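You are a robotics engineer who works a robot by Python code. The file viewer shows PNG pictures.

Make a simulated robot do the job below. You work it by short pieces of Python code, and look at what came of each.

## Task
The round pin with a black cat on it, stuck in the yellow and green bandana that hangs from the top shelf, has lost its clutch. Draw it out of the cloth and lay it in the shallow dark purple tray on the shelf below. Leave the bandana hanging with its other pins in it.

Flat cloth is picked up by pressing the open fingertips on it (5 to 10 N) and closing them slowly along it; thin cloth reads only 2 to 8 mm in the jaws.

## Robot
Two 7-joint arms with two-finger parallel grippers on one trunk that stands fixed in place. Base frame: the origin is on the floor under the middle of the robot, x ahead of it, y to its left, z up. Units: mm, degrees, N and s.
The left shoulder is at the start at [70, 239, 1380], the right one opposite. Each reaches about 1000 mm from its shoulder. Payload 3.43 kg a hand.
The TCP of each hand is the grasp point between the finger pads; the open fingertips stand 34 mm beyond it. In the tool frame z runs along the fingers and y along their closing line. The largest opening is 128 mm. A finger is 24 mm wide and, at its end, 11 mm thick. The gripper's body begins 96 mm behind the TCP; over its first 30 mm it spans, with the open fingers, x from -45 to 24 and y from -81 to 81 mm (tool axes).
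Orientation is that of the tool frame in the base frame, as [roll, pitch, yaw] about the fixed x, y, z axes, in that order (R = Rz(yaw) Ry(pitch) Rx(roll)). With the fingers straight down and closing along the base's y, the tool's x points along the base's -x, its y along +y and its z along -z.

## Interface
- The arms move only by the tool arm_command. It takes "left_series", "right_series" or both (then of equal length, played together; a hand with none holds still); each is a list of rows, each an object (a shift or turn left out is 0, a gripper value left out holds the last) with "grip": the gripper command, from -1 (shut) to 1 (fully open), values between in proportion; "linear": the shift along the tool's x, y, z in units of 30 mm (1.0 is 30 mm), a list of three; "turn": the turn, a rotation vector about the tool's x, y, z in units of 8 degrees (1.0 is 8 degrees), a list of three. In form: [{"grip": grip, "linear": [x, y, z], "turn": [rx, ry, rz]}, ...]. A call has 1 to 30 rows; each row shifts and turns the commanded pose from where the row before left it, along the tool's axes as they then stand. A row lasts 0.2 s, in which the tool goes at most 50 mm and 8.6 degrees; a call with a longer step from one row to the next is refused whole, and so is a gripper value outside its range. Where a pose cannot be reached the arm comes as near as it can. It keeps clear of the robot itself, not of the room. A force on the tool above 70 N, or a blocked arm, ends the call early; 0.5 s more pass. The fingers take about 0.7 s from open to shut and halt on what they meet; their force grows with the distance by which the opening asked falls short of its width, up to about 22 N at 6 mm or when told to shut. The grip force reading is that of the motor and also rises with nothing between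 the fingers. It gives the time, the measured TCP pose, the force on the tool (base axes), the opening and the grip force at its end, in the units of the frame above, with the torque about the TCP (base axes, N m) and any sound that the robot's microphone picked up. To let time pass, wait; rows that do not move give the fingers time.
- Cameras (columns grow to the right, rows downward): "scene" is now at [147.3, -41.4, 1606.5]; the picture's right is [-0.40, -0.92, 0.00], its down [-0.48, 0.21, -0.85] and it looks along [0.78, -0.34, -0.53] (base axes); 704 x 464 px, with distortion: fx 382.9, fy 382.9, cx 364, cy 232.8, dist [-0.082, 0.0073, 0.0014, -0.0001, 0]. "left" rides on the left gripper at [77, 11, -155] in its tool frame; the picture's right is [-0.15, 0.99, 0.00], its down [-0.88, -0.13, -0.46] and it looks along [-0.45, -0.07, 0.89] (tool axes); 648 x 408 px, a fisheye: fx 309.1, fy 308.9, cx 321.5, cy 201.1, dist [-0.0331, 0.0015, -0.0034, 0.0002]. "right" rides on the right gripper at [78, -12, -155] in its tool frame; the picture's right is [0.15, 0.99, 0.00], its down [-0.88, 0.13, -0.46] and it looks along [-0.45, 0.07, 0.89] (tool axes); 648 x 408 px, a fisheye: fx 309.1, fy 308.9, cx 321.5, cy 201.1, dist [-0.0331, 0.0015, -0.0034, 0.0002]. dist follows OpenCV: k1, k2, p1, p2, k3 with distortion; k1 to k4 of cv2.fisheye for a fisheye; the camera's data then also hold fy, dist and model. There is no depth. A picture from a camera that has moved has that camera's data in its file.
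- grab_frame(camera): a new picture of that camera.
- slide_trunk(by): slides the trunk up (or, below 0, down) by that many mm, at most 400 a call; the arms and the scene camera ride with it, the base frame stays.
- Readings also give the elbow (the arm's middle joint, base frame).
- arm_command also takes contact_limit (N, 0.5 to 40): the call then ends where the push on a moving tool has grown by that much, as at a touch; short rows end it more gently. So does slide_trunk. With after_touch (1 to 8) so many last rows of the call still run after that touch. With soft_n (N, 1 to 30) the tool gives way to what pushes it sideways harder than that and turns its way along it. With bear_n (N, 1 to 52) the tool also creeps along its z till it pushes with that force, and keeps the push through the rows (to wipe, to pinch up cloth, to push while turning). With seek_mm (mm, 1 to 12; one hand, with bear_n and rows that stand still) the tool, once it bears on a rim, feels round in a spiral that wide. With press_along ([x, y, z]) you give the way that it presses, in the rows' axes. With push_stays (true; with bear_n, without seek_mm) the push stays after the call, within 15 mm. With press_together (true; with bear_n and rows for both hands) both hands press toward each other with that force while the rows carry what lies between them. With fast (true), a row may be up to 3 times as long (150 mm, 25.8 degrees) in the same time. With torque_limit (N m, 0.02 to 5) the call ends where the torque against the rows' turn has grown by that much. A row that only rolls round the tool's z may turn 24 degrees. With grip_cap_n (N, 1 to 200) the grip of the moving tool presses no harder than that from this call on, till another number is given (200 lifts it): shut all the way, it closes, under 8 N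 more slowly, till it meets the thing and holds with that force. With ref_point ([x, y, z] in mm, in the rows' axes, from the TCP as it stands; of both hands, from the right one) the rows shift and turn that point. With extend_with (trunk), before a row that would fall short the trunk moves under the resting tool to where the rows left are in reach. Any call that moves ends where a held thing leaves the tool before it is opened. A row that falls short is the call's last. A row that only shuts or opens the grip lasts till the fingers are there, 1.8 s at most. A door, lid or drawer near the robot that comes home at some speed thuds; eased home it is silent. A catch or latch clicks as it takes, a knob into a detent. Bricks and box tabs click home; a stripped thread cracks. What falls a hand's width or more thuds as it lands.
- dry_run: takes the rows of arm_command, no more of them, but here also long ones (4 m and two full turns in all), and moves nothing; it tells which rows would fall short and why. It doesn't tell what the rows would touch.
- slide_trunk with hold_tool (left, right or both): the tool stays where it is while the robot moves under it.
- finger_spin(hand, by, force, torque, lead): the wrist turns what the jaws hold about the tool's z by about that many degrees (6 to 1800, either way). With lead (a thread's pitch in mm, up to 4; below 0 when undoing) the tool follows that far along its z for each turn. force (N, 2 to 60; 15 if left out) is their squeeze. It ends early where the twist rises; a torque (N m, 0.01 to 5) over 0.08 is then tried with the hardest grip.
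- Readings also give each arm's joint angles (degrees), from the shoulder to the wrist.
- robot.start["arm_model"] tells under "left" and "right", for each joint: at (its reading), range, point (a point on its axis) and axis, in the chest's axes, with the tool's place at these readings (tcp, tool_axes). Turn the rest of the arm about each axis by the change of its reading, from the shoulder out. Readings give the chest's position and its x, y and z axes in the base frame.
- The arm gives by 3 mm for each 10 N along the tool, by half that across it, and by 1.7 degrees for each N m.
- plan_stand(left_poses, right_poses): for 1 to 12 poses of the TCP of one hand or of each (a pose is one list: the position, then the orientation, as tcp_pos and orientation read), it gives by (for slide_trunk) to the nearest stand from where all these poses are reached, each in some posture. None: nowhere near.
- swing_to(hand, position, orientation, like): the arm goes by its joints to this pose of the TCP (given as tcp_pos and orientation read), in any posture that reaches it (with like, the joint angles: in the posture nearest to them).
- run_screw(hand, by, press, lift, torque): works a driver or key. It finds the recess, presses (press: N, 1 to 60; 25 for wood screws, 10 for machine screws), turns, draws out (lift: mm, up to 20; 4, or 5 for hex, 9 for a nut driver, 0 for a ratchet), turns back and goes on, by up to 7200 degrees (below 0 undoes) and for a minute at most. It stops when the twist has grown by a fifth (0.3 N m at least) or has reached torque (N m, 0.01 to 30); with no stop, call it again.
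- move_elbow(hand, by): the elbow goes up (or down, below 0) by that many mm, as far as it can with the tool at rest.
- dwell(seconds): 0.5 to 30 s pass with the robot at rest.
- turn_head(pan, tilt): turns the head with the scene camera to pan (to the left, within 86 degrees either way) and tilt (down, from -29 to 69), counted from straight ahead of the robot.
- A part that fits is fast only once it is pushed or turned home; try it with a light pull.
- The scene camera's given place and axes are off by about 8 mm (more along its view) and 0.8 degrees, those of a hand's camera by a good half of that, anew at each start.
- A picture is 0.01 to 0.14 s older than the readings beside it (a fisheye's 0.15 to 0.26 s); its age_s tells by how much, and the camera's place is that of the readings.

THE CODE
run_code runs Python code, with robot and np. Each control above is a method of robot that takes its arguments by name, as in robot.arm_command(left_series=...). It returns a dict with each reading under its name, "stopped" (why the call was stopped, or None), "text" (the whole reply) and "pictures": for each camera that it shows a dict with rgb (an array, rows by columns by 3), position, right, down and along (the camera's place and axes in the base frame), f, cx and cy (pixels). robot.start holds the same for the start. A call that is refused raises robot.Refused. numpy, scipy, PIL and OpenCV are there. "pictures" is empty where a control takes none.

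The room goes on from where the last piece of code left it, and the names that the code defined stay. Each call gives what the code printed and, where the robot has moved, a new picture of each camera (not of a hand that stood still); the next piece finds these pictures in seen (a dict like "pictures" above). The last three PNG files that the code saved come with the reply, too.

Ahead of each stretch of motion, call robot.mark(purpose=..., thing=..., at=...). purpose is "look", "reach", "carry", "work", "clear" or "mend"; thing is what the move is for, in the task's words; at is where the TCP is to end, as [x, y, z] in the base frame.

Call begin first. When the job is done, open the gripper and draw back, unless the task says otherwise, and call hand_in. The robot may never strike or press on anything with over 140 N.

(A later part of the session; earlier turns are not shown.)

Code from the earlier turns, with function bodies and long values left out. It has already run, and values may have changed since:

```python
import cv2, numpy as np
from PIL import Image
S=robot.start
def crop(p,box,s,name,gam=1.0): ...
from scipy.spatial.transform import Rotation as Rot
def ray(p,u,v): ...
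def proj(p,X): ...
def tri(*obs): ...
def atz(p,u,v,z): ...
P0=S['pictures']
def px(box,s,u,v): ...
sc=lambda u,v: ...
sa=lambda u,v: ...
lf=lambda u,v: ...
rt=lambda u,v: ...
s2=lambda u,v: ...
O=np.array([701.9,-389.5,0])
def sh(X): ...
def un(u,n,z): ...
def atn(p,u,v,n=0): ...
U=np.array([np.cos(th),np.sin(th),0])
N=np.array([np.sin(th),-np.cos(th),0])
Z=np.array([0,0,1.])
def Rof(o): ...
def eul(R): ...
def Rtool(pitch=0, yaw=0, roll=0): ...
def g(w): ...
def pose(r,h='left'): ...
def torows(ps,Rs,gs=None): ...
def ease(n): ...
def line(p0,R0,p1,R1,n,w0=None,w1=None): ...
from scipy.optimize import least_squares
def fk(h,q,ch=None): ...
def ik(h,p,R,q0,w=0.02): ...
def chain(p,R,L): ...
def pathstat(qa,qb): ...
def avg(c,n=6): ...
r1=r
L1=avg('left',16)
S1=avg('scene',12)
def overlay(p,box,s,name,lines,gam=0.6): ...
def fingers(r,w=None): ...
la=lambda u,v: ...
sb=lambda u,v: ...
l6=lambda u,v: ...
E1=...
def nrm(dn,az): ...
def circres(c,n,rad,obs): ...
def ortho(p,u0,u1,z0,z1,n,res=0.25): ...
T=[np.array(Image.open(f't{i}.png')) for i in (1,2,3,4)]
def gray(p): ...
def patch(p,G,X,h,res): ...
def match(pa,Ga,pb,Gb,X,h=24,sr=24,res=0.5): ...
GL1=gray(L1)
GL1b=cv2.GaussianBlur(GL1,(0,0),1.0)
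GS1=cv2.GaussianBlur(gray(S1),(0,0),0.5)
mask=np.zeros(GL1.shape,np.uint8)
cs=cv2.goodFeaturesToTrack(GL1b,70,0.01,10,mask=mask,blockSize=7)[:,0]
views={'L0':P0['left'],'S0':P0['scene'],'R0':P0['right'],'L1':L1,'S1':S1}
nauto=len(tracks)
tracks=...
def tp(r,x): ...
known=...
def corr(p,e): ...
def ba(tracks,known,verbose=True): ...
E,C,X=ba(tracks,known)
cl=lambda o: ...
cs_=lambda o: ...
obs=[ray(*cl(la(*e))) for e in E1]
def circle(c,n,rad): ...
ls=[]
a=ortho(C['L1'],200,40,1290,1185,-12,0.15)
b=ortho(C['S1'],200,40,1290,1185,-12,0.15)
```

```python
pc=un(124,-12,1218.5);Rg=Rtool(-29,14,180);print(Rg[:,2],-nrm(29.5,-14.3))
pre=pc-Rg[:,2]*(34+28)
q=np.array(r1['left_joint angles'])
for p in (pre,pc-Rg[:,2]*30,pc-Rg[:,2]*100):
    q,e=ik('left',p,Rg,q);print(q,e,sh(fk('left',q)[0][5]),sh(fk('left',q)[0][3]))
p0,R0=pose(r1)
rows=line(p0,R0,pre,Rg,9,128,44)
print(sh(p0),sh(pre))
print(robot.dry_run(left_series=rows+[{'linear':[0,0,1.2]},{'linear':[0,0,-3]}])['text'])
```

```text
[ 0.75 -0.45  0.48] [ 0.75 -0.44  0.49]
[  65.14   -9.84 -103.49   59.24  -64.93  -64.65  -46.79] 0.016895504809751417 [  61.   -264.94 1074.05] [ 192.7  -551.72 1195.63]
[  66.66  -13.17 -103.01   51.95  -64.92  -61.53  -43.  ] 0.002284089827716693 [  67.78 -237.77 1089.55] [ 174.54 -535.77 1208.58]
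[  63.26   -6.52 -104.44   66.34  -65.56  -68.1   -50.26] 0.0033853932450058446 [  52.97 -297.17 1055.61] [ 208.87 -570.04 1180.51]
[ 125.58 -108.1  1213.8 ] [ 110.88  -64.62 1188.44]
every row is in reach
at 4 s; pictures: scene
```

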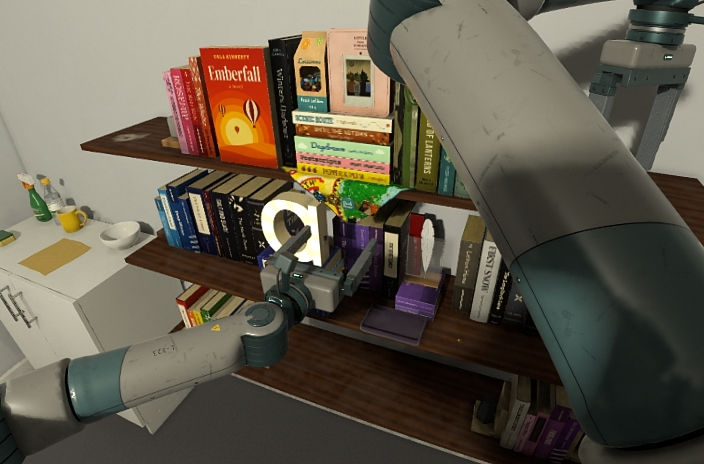

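```python
robot.mark(purpose='reach',thing='round pin with a black cat',at=pre.tolist())
r=robot.arm_command(left_series=rows);r2=r
def show(r):
    p,R=pose(r);print(r['stopped'],'t',r['time_s'],'tcp',sh(p),'tip',sh(p+34*R[:,2]),'z',R[:,2],'w',r['left_grip_width'],'gf',r['left_grasp_force'],'F',r['left_wrist_force'],'q',r['left_joint angles'],'chest',r['chest position'],'R',r['right_tcp_pos'])
    for l in r['text'].split('\n'):
        if not l.startswith(('left_','right_','time_s','trunk t','chest','head')):print('  ',l)
show(r)
L2=avg('left',10);S2=avg('scene',8)
overlay(corr(L2,E[0]),(240,100,400,240),7,'a.png',fingers(r2)+[(circle(pc,nrm(29.5,-14.3),15.7),(0,0,255))])
overlay(corr(S2,E[1]),(320,190,390,255),14,'b.png',fingers(r2))
```

```text
None t 7.3 tcp [ 109.95  -66.32 1189.7 ] tip [ 117.27  -37.49 1206.18] z [ 0.75 -0.44  0.48] w 44.0 gf 0.0 F [-1.2, 0.2, -0.2] q [54.9, -8.4, -84.8, 61.2, -81.4, -53.4, -52.1] chest [6.0, -2.4, 1379.1] R [453.8, -563.3, 1432.5]
   left joints allow a turn about the tool's z of: [120.0, -220.0]
at 7 s; pictures: scene, left, a.png, b.png
```

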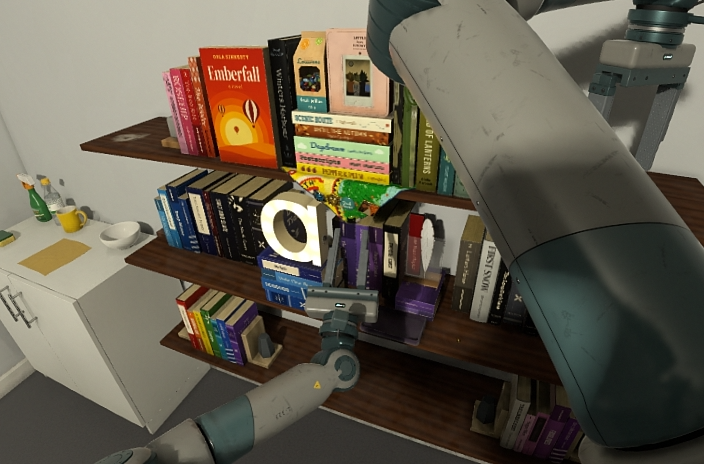

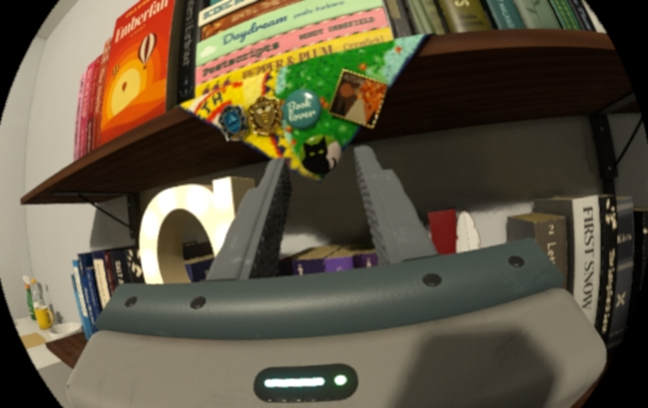

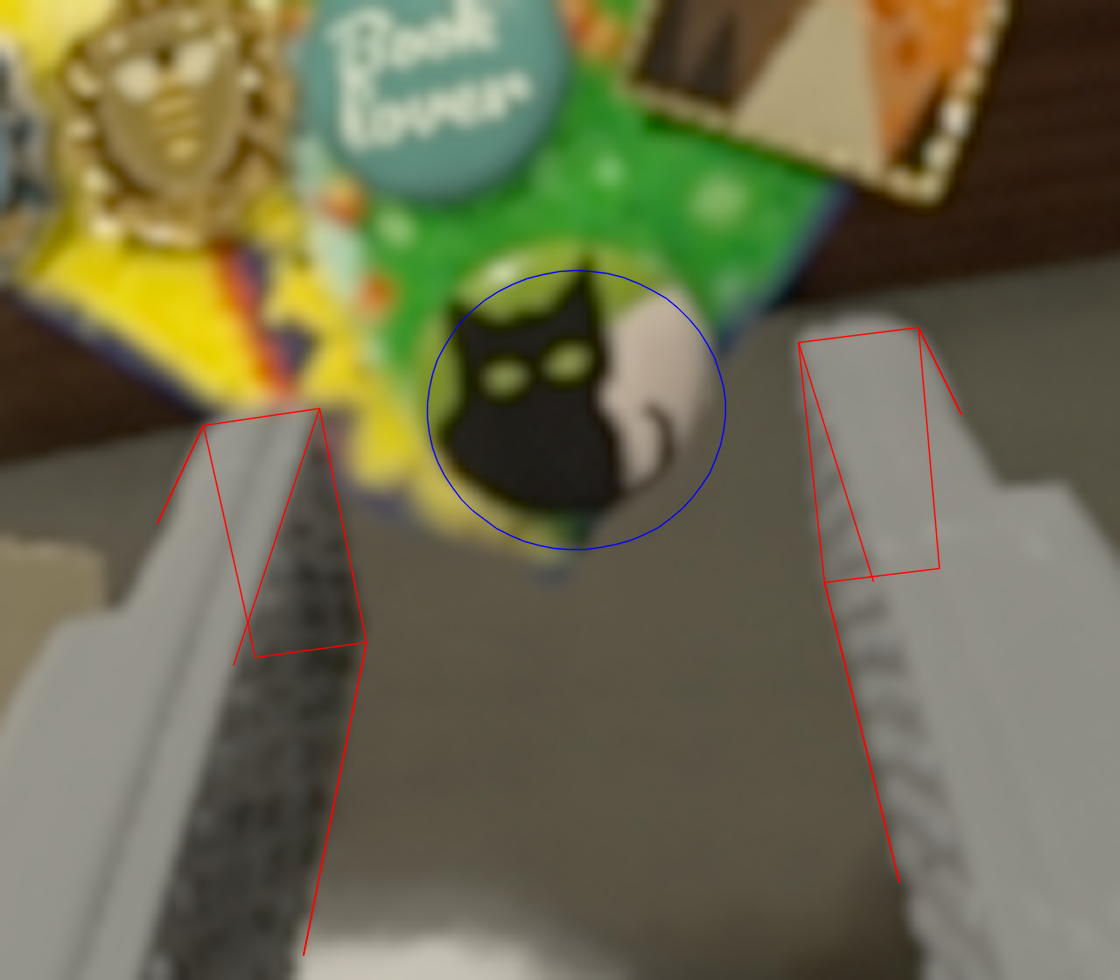

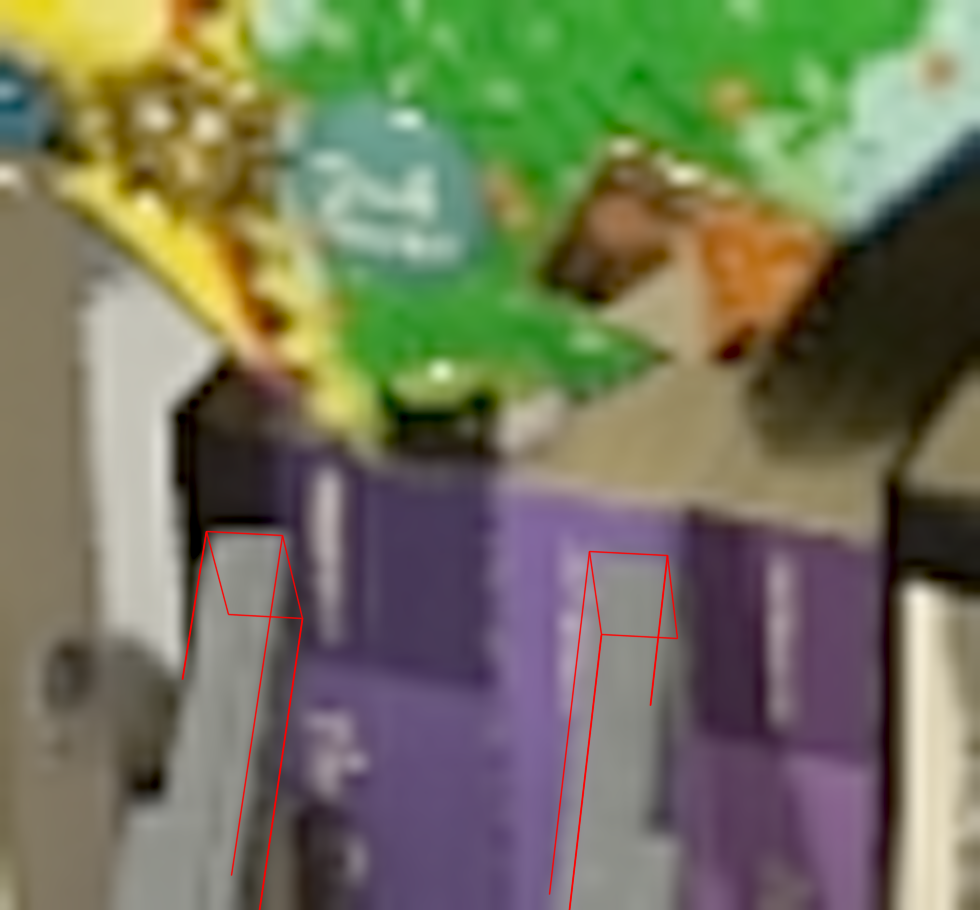

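```python
views['L2']=L2;views['S2']=S2
GL2=gray(L2);GL2b=cv2.GaussianBlur(GL2,(0,0),1.0);GS2=cv2.GaussianBlur(gray(S2),(0,0),0.5)
cL2=corr(L2,E[0]);cS2=corr(S2,E[1]);k=0
for t,x in zip(tracks[:nauto],X):
    x=atn(C['L1'],*t['L1'],sh(x)[1])
    q,mx=match(C['L1'],GL1b,cL2,GL2b,x,h=16)
    if mx>0.88:t['L2']=q;k+=1
    q,mx=match(C['L1'],GL1b,cS2,GS2,x)
    if mx>0.88:t['S2']=q
print(k)
l2=lambda u,v:px((240,100),7,u,v)
known2=known+[('L2',tp(r2,[12,-22,34]),l2(322,400),.8),('L2',tp(r2,[-12,-22,34]),l2(368,645),.8),('L2',tp(r2,[12,22,34]),l2(796,332),.8),('L2',tp(r2,[-12,22,34]),l2(822,585),1.2),
('S2',tp(r2,[12,-27.5,34]),px((320,190),14,243,528),.5),('S2',tp(r2,[12,27.5,34]),px((320,190),14,630,555),.5)]
E,C,X=ba(tracks,known2)
for nm,a,b in (('eyeR',la(578,440),l2(567,362)),('eyeL',la(437,487),l2(505,377)),('earR',la(645,205),l2(587,262)),('earL',la(315,340),l2(452,303)),('dot3',l6(450,394),l2(375,296)),('dot4',l6(417,318),l2(343,205)),('w1',l6(467,343),l2(396,228)),('w2',l6(647,312),l2(609,172)),('w3',l6(733,335),l2(718,200)),('w4',la(905,225),l2(733,288)),('tip',la(440,795),l2(557,585)),('redend',l6(398,505),l2(300,420)),('navy',l6(338,372),l2(262,272)),('notch',l6(428,517),l2(400,497))):
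    X_,e=tri((C['L1'],*a[1:]),(C['L2'],*b));print(nm,sh(X_),e,pose(r2)[1].T@(X_-pose(r2)[0]))
print(np.array([sh(x) for x in X[:nauto] if x[2]>1310]).T)
crop(L2,(290,125,355,190),16,'a.png',0.6)
```

```text
29
[[-0.69  4.86  2.4   0.04 -0.04  0.08]
 [ 0.13  0.59  9.58  0.19 -0.37  0.47]
 [ 1.11  2.27  1.19 -0.39  0.15  0.01]] rms 1.4694907685611844 known [-0.19  0.36  0.22  2.57 -2.81  0.26 -2.65  1.72  1.53 -0.89  1.09  0.65
  3.24 -0.73  0.   -0.    0.21 -2.2   0.11  0.3   0.17 -1.53  1.52 -0.02
  1.93 -1.02]
eyeR [ 121.71  -20.72 1221.63] [0.1, 0.1] [ 5.1  -0.16 56.67]
eyeL [ 128.1   -22.37 1220.89] [0.0, 0.0] [ 4.48 -6.77 56.29]
earR [ 117.65  -20.99 1231.82] [0.7, 0.7] [14.61  3.73 60.5 ]
earL [ 132.15  -24.65 1229.1 ] [0.1, 0.1] [ 12.26 -11.23  59.2 ]
dot3 [ 143.84  -15.95 1233.96] [0.1, 0.1] [ 11.06 -20.42  71.45]
dot4 [ 146.54  -15.54 1245.15] [0.1, 0.1] [ 20.34 -22.91  77.8 ]
w1 [ 140.26  -16.64 1240.81] [0.1, 0.1] [ 17.79 -17.1   73.42]
w2 [ 115.61  -17.5  1241.6 ] [0.0, 0.0] [21.76  6.59 67.76]
w3 [ 104.66  -16.41 1236.6 ] [0.1, 0.1] [18.15 17.46 63.9 ]
w4 [ 105.37  -12.79 1227.8 ] [0.1, 0.1] [ 8.66 17.63 62.86]
tip [ 131.23   -4.69 1200.61] [0.2, 0.2] [-21.94  -5.52  62.11]
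redend [ 152.68  -20.44 1220.87] [0.4, 0.4] [  0.7  -30.12  63.19]
navy [ 158.21  -14.55 1239.68] [0.5, 0.5] [ 13.73 -34.    78.5 ]
notch [ 151.     -0.58 1213.45] [1.2, 1.2] [-14.95 -23.66  76.07]
[[ 234.29  209.04  221.99  205.16  237.88  217.68  181.73  344.08  143.88
   179.05  189.88  225.01]
 [  -3.38   -4.33   -3.74   -2.96   -2.85   -2.94   -3.11   -1.22   -3.49
    -3.15   -3.23   -3.08]
 [1314.34 1313.78 1313.63 1333.22 1335.14 1333.33 1331.11 1385.04 1314.76
  1314.65 1314.72 1343.6 ]]
at 7 s; pictures: a.png
```

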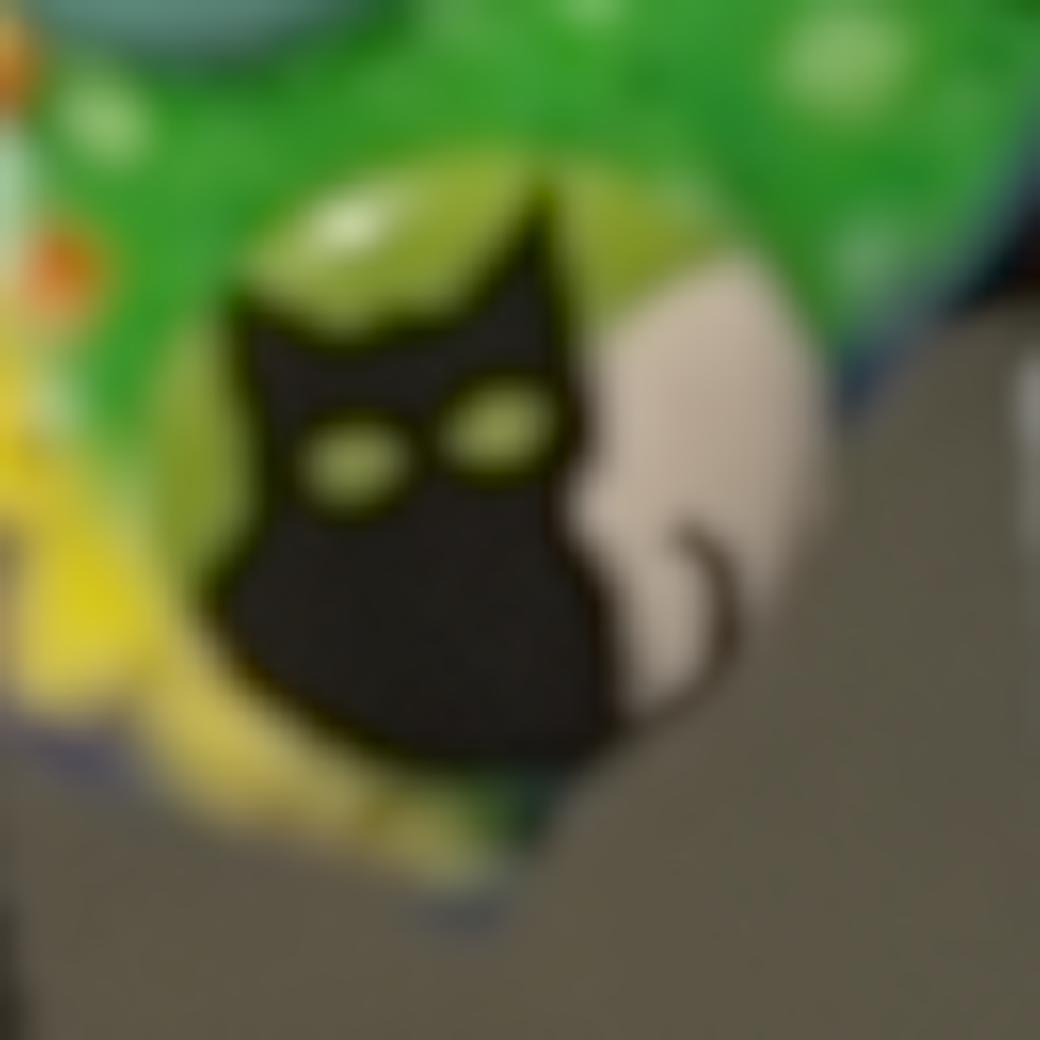

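```python
def ba(tracks,known,pv=(.5,.12),verbose=True,loss='linear'):
    names=list(views);nv=len(names)
    X0=np.array([tri(*[(corr(views[k],E['LSR'.index(k[0])]),*v) for k,v in t.items()])[0] for t in tracks])
    idx={k:[i for i,t in enumerate(tracks) if k in t] for k in names};ob={k:np.array([tracks[i][k] for i in idx[k]],float) for k in names}
    def cams(x,per=1):
        E={'L':x[0:6],'S':x[6:12],'R':x[12:18]}
        return {k:corr(views[k],E[k[0]]+per*x[18+6*i:24+6*i]*(k!=REF)) for i,k in enumerate(names)}
    sig=np.r_[[2.5,2.5,3.5,.3,.3,.3],[4,4,7,.5,.5,.5],[2.5,2.5,3.5,.3,.3,.3],np.tile([pv[0]]*3+[pv[1]]*3,nv)]
    def f(x,parts=False):
        C=cams(x);C0=cams(x,0);X=x[len(sig):].reshape(-1,3)+X0;o=[x[:len(sig)]/sig]
        for k in names:
            if idx[k]:o.append(((proj(C[k],X[idx[k]])-ob[k])/(0.8 if k[1:]=='0' else 0.25)).ravel())
        for k,Xk,q,s in known:o.append((proj((C0 if k[0]=='L' else C)[k],Xk)[0]-q)/s)
        return o if parts else np.concatenate(o)
    x=np.zeros(len(sig)+X0.size)
    for it in range(7):
        r0=f(x);J=np.stack([(f(x+1e-3*e)-r0)/1e-3 for e in np.eye(len(x))],1)
        w=np.ones(len(r0)) if it<2 else 1/np.sqrt(1+(r0/2.5)**2)
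        x=x-np.linalg.lstsq(J*w[:,None],r0*w,rcond=None)[0]
    o=f(x,True)
    if verbose: print(x[:len(sig)].reshape(-1,6),'rms',[round(float(np.sqrt(np.mean(a**2))),2) for a in o[:-len(known)]],'known',np.concatenate(o[-len(known):]))
    return x[:18].reshape(3,6),cams(x),x[len(sig):].reshape(-1,3)+X0
REF='L2'
E2p=[px((290,125),16,*a) for a in [(148,480),(165,370),(230,275),(330,195),(430,158),(520,146),(640,170),(745,250),(815,345),(838,450),(815,560),(745,665),(620,745),(520,775),(420,770),(320,730),(230,655),(185,590)]]
def fitpin(C):
    obs=[ray(C['L1'],*la(*e)[1:]) for e in E1]+[ray(C['L2'],*e) for e in E2p]
    f=least_squares(lambda x:circres(un(x[0],x[5],x[1]),nrm(x[2],x[3]),x[4],obs),[126,1220,25,0,15,-15]);x=f.x
    c=un(x[0],x[5],x[1]);print('pin',x,'rms',f.fun.std(),'tool',pose(r2)[1].T@(c-pose(r2)[0]));return c,nrm(x[2],x[3]),x[4]
for pv in ((.3,.08),(1,.25)):
    E,C,X=ba(tracks,known2,pv);pc,pn,pr=fitpin(C)
```

```text
[[-0.4   4.36  3.31 -0.07 -0.13 -0.04]
 [-0.04 -0.43 10.99  0.14 -0.32  0.41]
 [ 0.5   2.18  1.07 -0.4   0.05  0.01]
 [-0.01  0.   -0.   -0.   -0.01 -0.01]
 [ 0.02  0.02 -0.01 -0.02  0.02  0.01]
 [ 0.01  0.03  0.01 -0.02  0.    0.  ]
 [ 0.19 -0.76 -0.05  0.19  0.14  0.03]
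 [-0.01 -0.01  0.02  0.01 -0.02  0.01]
 [ 0.   -0.    0.   -0.    0.    0.  ]
 [-0.01 -0.01  0.01  0.01 -0.01 -0.  ]] rms [0.67, 0.22, 0.46, 0.55, 0.65, 0.5, 3.98, 0.53] known [ 0.2  -1.32  0.6   1.07 -1.16 -0.97 -1.11  0.71  1.04 -0.48  0.67  1.01
  2.98 -0.1  -0.7   1.19 -0.47 -0.86 -0.15  1.57 -0.03 -0.57  1.11  0.44
  1.63 -0.49]
pin [ 122.87 1221.31   29.59  -14.34   15.33  -16.7 ] rms 0.29529976484909126 tool [ 2.79 -0.31 60.16]
[[-0.3   4.4   3.56 -0.07 -0.16 -0.06]
 [ 0.38 -0.39 11.13  0.11 -0.29  0.36]
 [ 0.09  1.43  1.19 -0.22 -0.03 -0.01]
 [-0.07 -0.06 -0.01  0.06 -0.06 -0.01]
 [ 0.05  0.08 -0.13 -0.09  0.07  0.07]
 [ 0.01  0.22  0.1  -0.15 -0.02 -0.  ]
 [-0.14 -0.9  -0.11  0.2   0.2   0.03]
 [ 0.03 -0.04  0.15  0.06 -0.08  0.02]
 [-0.   -0.   -0.    0.    0.    0.  ]
 [-0.05 -0.07  0.14  0.06 -0.07  0.  ]] rms [0.45, 0.21, 0.41, 0.48, 0.66, 0.5, 3.94, 0.53] known [ 0.07 -1.47  0.48  0.97 -0.98 -1.1  -0.94  0.65  0.97 -0.31  0.61  1.16
  2.91  0.17 -0.76  1.06 -0.52 -0.93 -0.1   1.45  0.   -0.61  1.06  0.65
  1.59 -0.23]
pin [ 123.   1221.33   29.59  -14.35   15.34  -16.33] rms 0.3000391580762555 tool [ 2.62 -0.34 60.52]
at 7 s; pictures: none, as the robot has not moved
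```

```python
for t,x in zip(tracks,X):
    if 'L2' in t:
        e=np.linalg.norm(proj(C['L2'],x)[0]-t['L2'])
        if e>0.8: print('drop',sh(x),e);del t['L2']
E,C,X=ba(tracks,known2,(.5,.15));pc,pn,pr=fitpin(C)
lb=lambda u,v:px((290,125),16,u,v)
for nm,a,b in (('eyeR',la(578,440),lb(498,428)),('eyeL',la(437,487),lb(354,463)),('earR',la(645,195),lb(543,175)),('earL',la(315,340),lb(235,290)),('tail',la(730,490),lb(685,535)),('dot3',la(58,218),lb(65,270)),('w1',la(100,78),lb(105,122)),('w2',l6(647,312),l2(609,172)),('w3',la(903,55),lb(843,62)),('w4',la(905,225),lb(875,260)),('tip',la(440,795),lb(470,930)),('notch',la(165,720),lb(130,790)),('navy',l6(338,372),l2(262,272)),('navy2',l6(362,440),l2(296,345)),('yg',la(200,470),lb(135,510))):
    X_,e=tri((C['L1'],*a[1:]),(C['L2'],*b));print(nm,sh(X_),e,pose(r2)[1].T@(X_-pose(r2)[0]))
a=ortho(C['L1'],180,90,1250,1195,-10,0.1);b=ortho(C['L2'],180,90,1250,1195,-10,0.1)
Image.fromarray((np.clip(np.vstack([a,b])/255,0,1)**.7*255).astype(np.uint8)).save('a.png')
overlay(C['S2'],(335,195,380,235),22,'b.png',[(circle(pc,pn,pr),(255,0,0))])
```

```text
drop [  29.05  -12.22 1301.18] 6.632819497347989
drop [  52.01   -7.69 1306.07] 3.028286938727635
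drop [  72.22  -19.27 1257.73] 1.4966895600896108
[[-0.3   4.36  3.44 -0.07 -0.16 -0.05]
 [ 0.22 -0.34 11.19  0.14 -0.32  0.4 ]
 [ 0.25  1.91  1.16 -0.33 -0.    0.  ]
 [-0.02 -0.01 -0.    0.02 -0.02 -0.01]
 [ 0.03  0.04 -0.04 -0.06  0.05  0.03]
 [ 0.01  0.07  0.02 -0.07 -0.    0.  ]
 [ 0.02 -0.7  -0.01  0.22  0.16  0.05]
 [ 0.   -0.01  0.03  0.03 -0.04  0.01]
 [-0.    0.    0.    0.   -0.    0.  ]
 [-0.03 -0.03  0.05  0.04 -0.04 -0.01]] rms [0.52, 0.22, 0.44, 0.53, 0.53, 0.5, 0.53, 0.49] known [ 0.14 -1.37  0.55  1.04 -1.06 -1.03 -1.01  0.7   1.03 -0.4   0.66  1.09
  2.98  0.   -0.73  1.14 -0.5  -0.88 -0.13  1.53 -0.01 -0.58  1.11  0.54
  1.64 -0.37]
pin [ 122.95 1221.32   29.65  -14.35   15.34  -16.54] rms 0.2898100499663859 tool [ 2.71 -0.35 60.32]
eyeR [ 121.5   -20.3  1222.26] [0.1, 0.1] [ 5.47  0.15 57.28]
eyeL [ 127.91  -22.02 1221.5 ] [0.0, 0.0] [ 4.88 -6.49 56.83]
earR [ 117.23  -21.58 1233.18] [0.4, 0.4] [16.13  4.   60.58]
earL [ 131.86  -24.45 1229.75] [0.2, 0.2] [ 12.77 -10.9   59.62]
tail [ 115.18  -14.02 1217.17] [0.2, 0.2] [-1.2   7.79 58.77]
dot3 [ 143.4   -15.14 1234.9 ] [0.1, 0.1] [ 11.55 -19.8   72.5 ]
w1 [ 140.23  -16.2  1241.32] [0.0, 0.0] [ 18.04 -16.96  74.02]
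w2 [ 115.47  -17.19 1242.16] [0.0, 0.0] [22.12  6.8  68.27]
w3 [ 104.6   -15.89 1237.04] [0.0, 0.0] [18.29 17.65 64.54]
w4 [ 105.29  -12.45 1228.41] [0.1, 0.1] [ 9.05 17.8  63.43]
tip [ 130.9    -5.16 1201.59] [0.2, 0.2] [-20.82  -5.32  62.12]
notch [ 142.98  -14.59 1209.92] [0.4, 0.4] [-10.5  -19.32  60.76]
navy [ 157.92  -14.27 1240.18] [0.5, 0.5] [ 14.07 -33.65  78.92]
navy2 [ 155.55  -14.38 1230.61] [1.5, 1.5] [  6.02 -31.4   73.67]
yg [ 139.31  -18.29 1222.44] [0.8, 0.8] [  2.61 -16.63  62.91]
at 7 s; pictures: a.png, b.png
```

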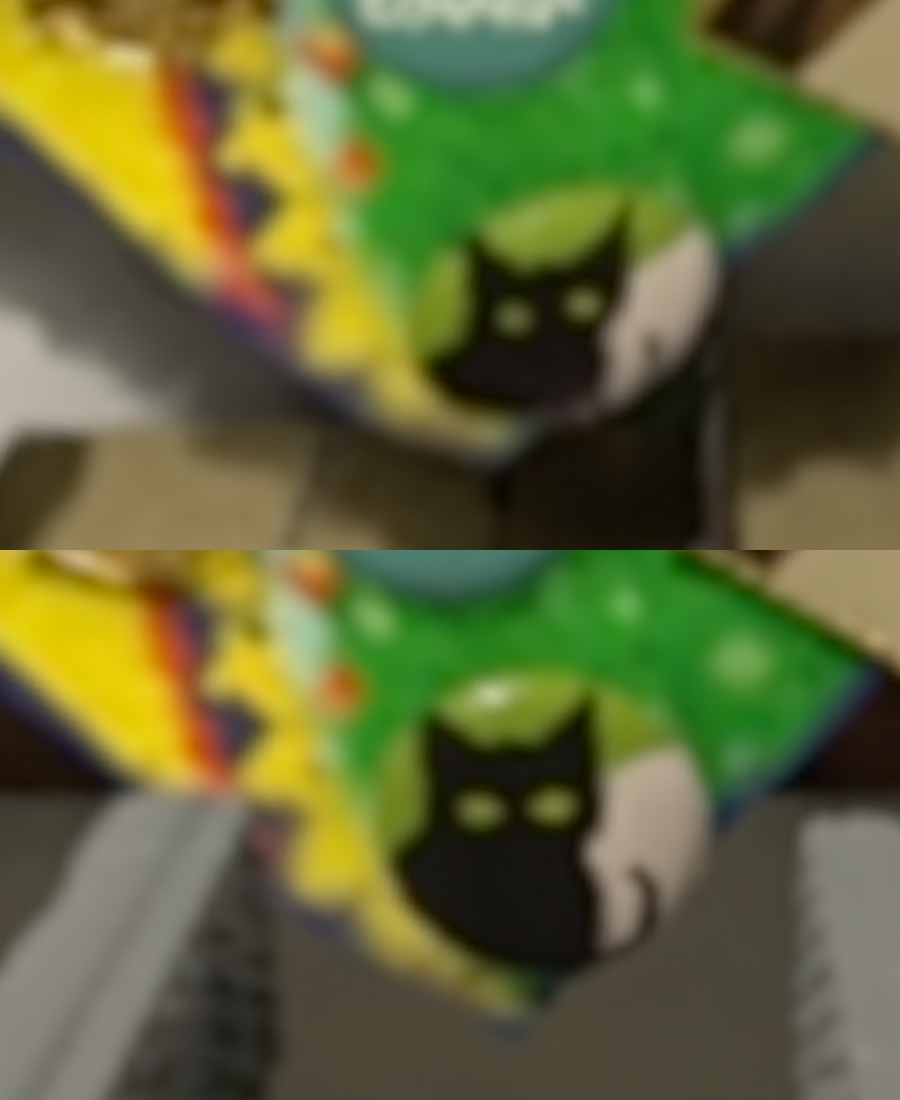

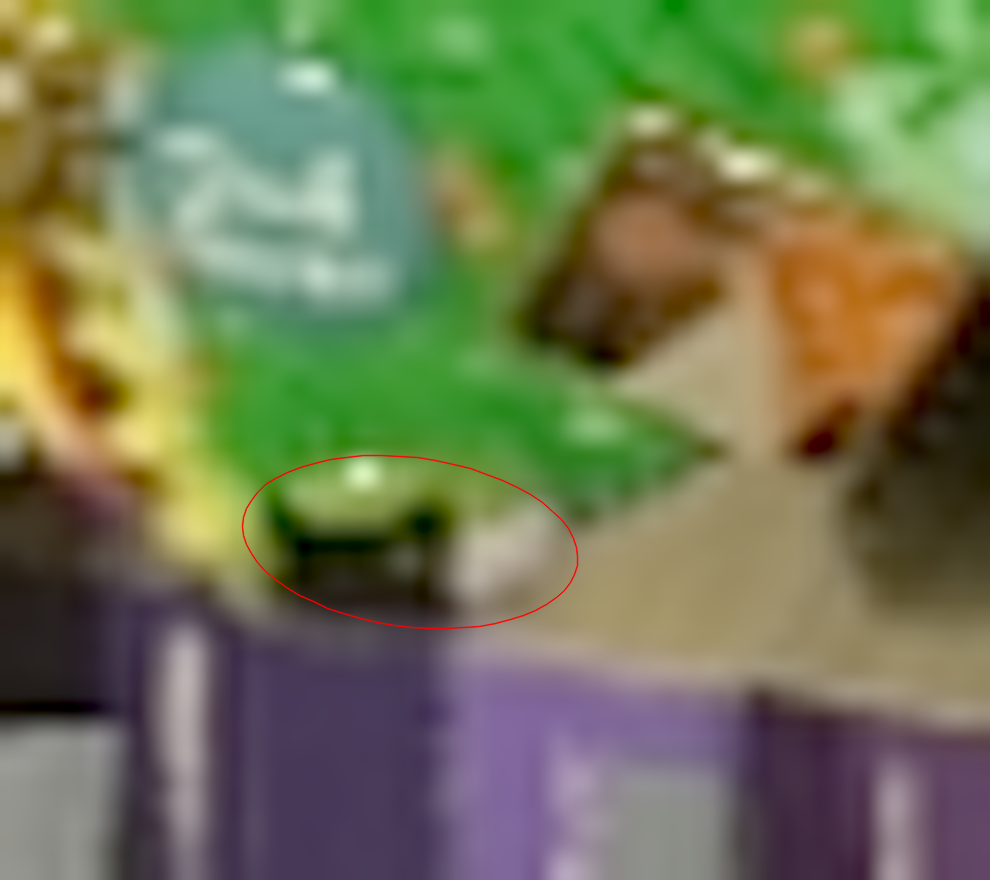

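```python
p0,R0=pose(r2)
pg=p0+R0@np.array([2.7,-0.35,30.2])
s=ease(10);sr=np.r_[ease(7),1,1,1]
ps=[p0+R0@np.array([2.7*b,-0.35*b,30.2*a]) for a,b in zip(s,sr)];Rs=[R0@Rot.from_rotvec([0,0,np.radians(40*b)]).as_matrix() for b in sr]
rows=torows(ps,Rs,[44-4*min(1,k) for k in range(11)])
robot.mark(purpose='reach',thing='round pin with a black cat',at=pg.tolist())
r=robot.arm_command(left_series=rows);r3=r;show(r)
print(pose(r)[1].T@(pc-pose(r)[0]))
L3=avg('left',8);S3=avg('scene',6)
overlay(corr(L3,E[0]),(240,100,400,240),7,'a.png',fingers(r3)+[(circle(pc,pn,pr),(0,0,255))])
overlay(corr(S3,E[1]),(320,185,390,250),14,'b.png',fingers(r3))
```

```text
None t 9.9 tcp [ 117.53  -41.88 1204.1 ] tip [ 124.62  -13.1  1220.75] z [ 0.75 -0.45  0.49] w 40.2 gf 0.0 F [0.0, 0.1, 0.2] q [58.2, -11.1, -85.9, 55.1, -80.6, -52.6, -88.2] chest [6.1, -2.6, 1379.1] R [453.8, -563.3, 1432.5]
   left joints allow a turn about the tool's z of: [90.0, -260.0]
[ 2.29 -0.89 31.02]
at 10 s; pictures: scene, left, a.png, b.png
```

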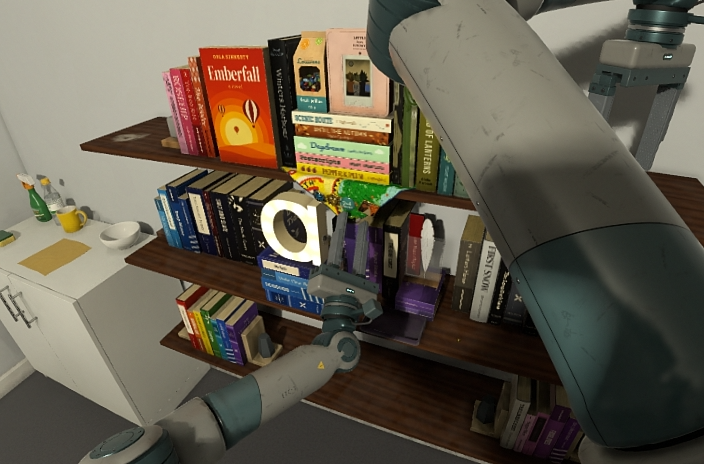

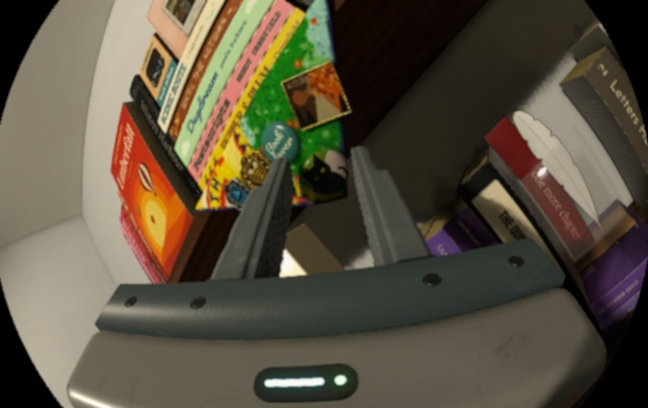

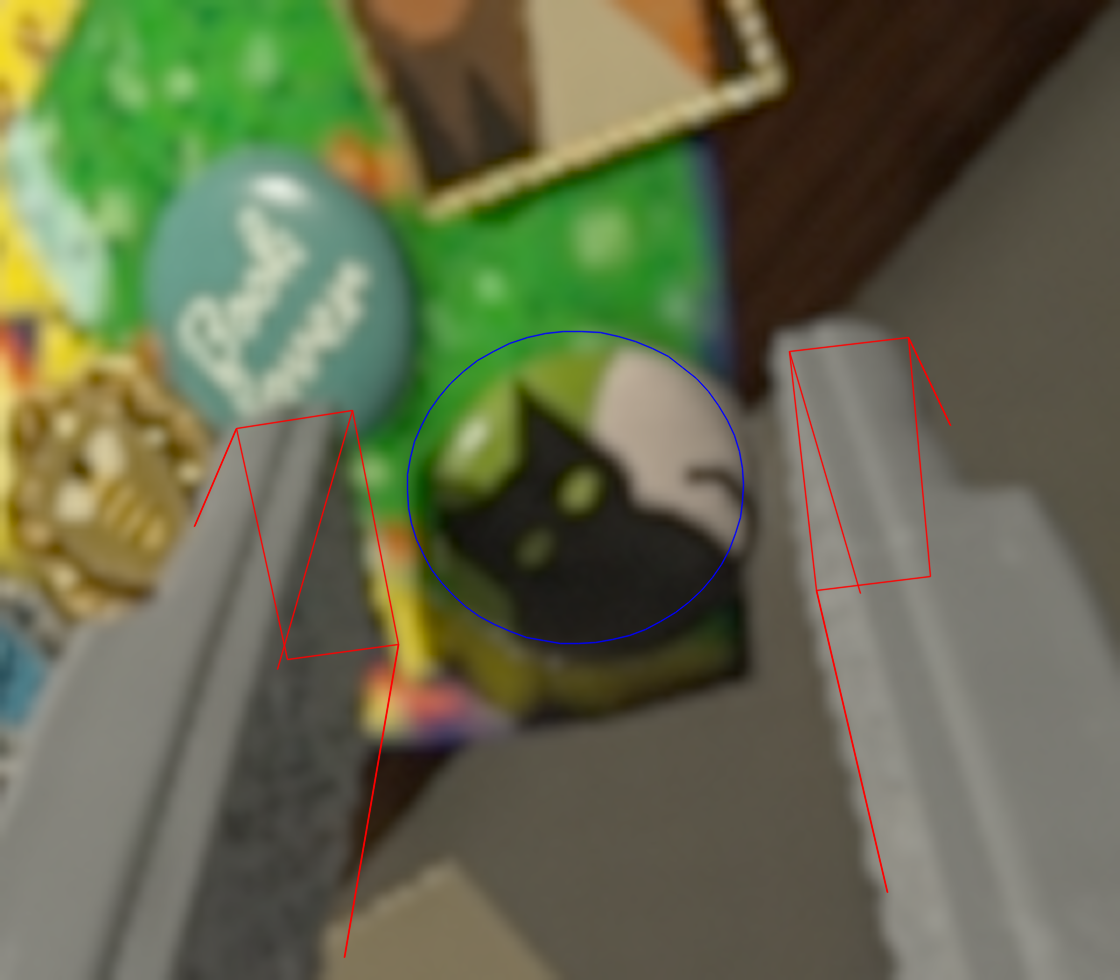

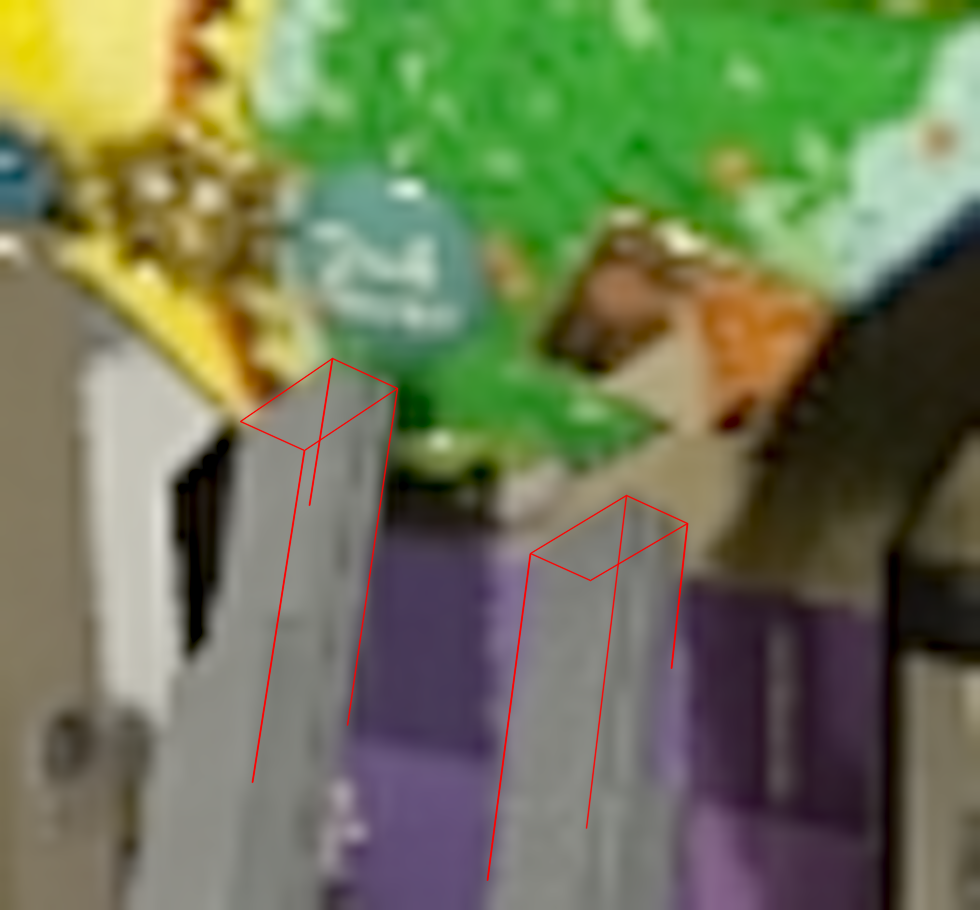

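```python
for rr,L in ((S,P0['left']),(r1,L1),(r2,L2),(r3,L3)):
    p,R=pose(rr);print(R.T@(L['position']-p),1000*R.T@L['along'],1000*R.T@L['right'])
views['L3']=L3;views['S3']=S3
GL3b=cv2.GaussianBlur(gray(L3),(0,0),1.0);GS3=cv2.GaussianBlur(gray(S3),(0,0),0.5)
cL3=corr(L3,E[0]);cS3=corr(S3,E[1]);k=0
for t,x in zip(tracks[:nauto],X):
    if 'L2' in t:
        x2=atn(C['L2'],*t['L2'],sh(x)[1])
        q,mx=match(C['L2'],GL2b,cL3,GL3b,x2,h=16,sr=12)
        if mx>0.9:t['L3']=q;k+=1;print(sh(x),q-proj(cL3,x)[0])
    if 'S2' in t:
        q,mx=match(C['S2'],GS2,cS3,GS3,atn(C['S2'],*t['S2'],sh(x)[1]))
        if mx>0.95:t['S3']=q
known3=known2+[('L3',tp(r3,[12,-20.1,34]),l2(345,398),.8),('L3',tp(r3,[-12,-20.1,34]),l2(385,645),.8),('L3',tp(r3,[12,20.1,34]),l2(771,333),.8)]
REF='L3'
E,C,X=ba(tracks,known3,(.7,.15));pc,pn,pr=fitpin(C)
print('pin in tool',pose(r3)[1].T@(pc-pose(r3)[0]))
for nm,a,b,c in (('eyeR',la(578,440),lb(498,428),l2(580,489)),('eyeL',la(437,487),lb(354,463),l2(535,547)),('w3',la(903,55),lb(843,62),l2(603,238))):
    X_,e=tri((C['L1'],*a[1:]),(C['L2'],*b),(C['L3'],*c));print(nm,e,pose(r3)[1].T@(X_-pose(r3)[0]))
overlay(C['L3'],(275,135,375,215),12,'a.png',fingers(r3)+[(circle(pc,pn,pr),(0,0,255))],0.5)
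overlay(C['S3'],(320,185,390,250),14,'b.png',fingers(r3))
```

```text
[  78.58   10.34 -156.2 ] [-451.28  -66.99  889.9 ] [-146.53  989.25    0.1 ]
[  76.8    12.53 -156.08] [-448.32  -68.61  891.31] [-147.17  989.1     2.13]
[  77.42   12.14 -154.38] [-448.62  -65.42  891.37] [-143.98  989.62    0.23]
[  78.61   10.78 -153.97] [-450.41  -64.45  890.52] [-142.68  989.69   -0.4 ]
[ 156.42  -19.11 1291.92] [3.15 1.01]
[ 157.22  -19.88 1281.33] [3.21 0.51]
[ 163.21  -22.34 1263.82] [2.99 0.85]
[ 211.74  -19.33 1288.09] [2.7  0.42]
[ 221.64   -3.52 1313.78] [ 2.16 -0.33]
[ 185.38  -17.2  1295.93] [2.98 0.31]
[ 204.89   -2.73 1333.33] [2.59 0.16]
[ 237.53   -2.61 1335.21] [ 2.43 -0.08]
[ 217.38   -2.7  1333.42] [2.62 0.06]
[ 181.52   -2.88 1331.25] [2.63 0.47]
[ 178.32  -24.12 1268.88] [2.81 0.86]
[ 343.63   -0.96 1384.86] [ 2.19 -0.47]
[ 164.21  -21.8  1276.35] [2.94 0.26]
[ 143.77   -3.26 1315.01] [2.11 0.37]
[ 142.16  -19.54 1281.72] [3.09 0.93]
[  78.2   -20.64 1277.02] [3.64 1.38]
[  54.11  -19.57 1290.53] [3.79 2.12]
[  67.74  -20.25 1284.96] [3.66 1.44]
[ 189.53  -25.69 1272.33] [3.77 0.18]
[ 224.71   -2.83 1343.65] [2.4 0. ]
[[-0.52  3.34  3.17 -0.41 -0.06 -0.01]
 [ 1.34 -0.94  8.74  0.11 -0.38  0.58]
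 [-0.25  2.04  1.1  -0.39 -0.09  0.02]
 [-0.01 -0.09 -0.02  0.06 -0.01  0.01]
 [ 0.03  0.03 -0.04 -0.02  0.03  0.03]
 [-0.02  0.15  0.04 -0.08 -0.02  0.01]
 [-0.17 -1.01  0.79  0.08  0.08  0.1 ]
 [ 0.06  0.01 -0.    0.01 -0.02  0.01]
 [ 0.55  1.55  0.79 -0.03 -0.04  0.12]
 [-0.01 -0.02  0.09  0.01 -0.02 -0.  ]
 [-0.    0.    0.   -0.    0.   -0.  ]
 [-0.04 -0.04  0.03  0.01 -0.02  0.01]] rms [0.57, 0.24, 0.36, 0.46, 0.67, 0.47, 0.56, 0.44, 0.7, 0.38] known [-0.11 -1.6   0.36  0.67 -1.45 -1.29 -1.47  0.29  0.69 -0.02  0.45  1.33
  2.23 -0.05 -0.98  0.94 -0.72 -1.21 -0.42  1.31 -0.22 -0.8   0.63  0.73
  0.98 -0.36  1.05  2.02  2.09 -0.46  2.94  3.02]
pin [ 123.42 1219.68   29.21  -14.23   15.47  -13.79] rms 0.2833016906350047 tool [-0.07 -0.13 61.97]
pin in tool [ 0.29  1.07 32.64]
eyeR [0.0, 0.1, 0.1] [ 2.73 -0.26 29.77]
eyeL [0.0, 0.0, 0.0] [-2.03 -5.06 29.18]
w3 [0.0, 0.1, 0.1] [23.9   4.9  37.25]
at 10 s; pictures: a.png, b.png
```

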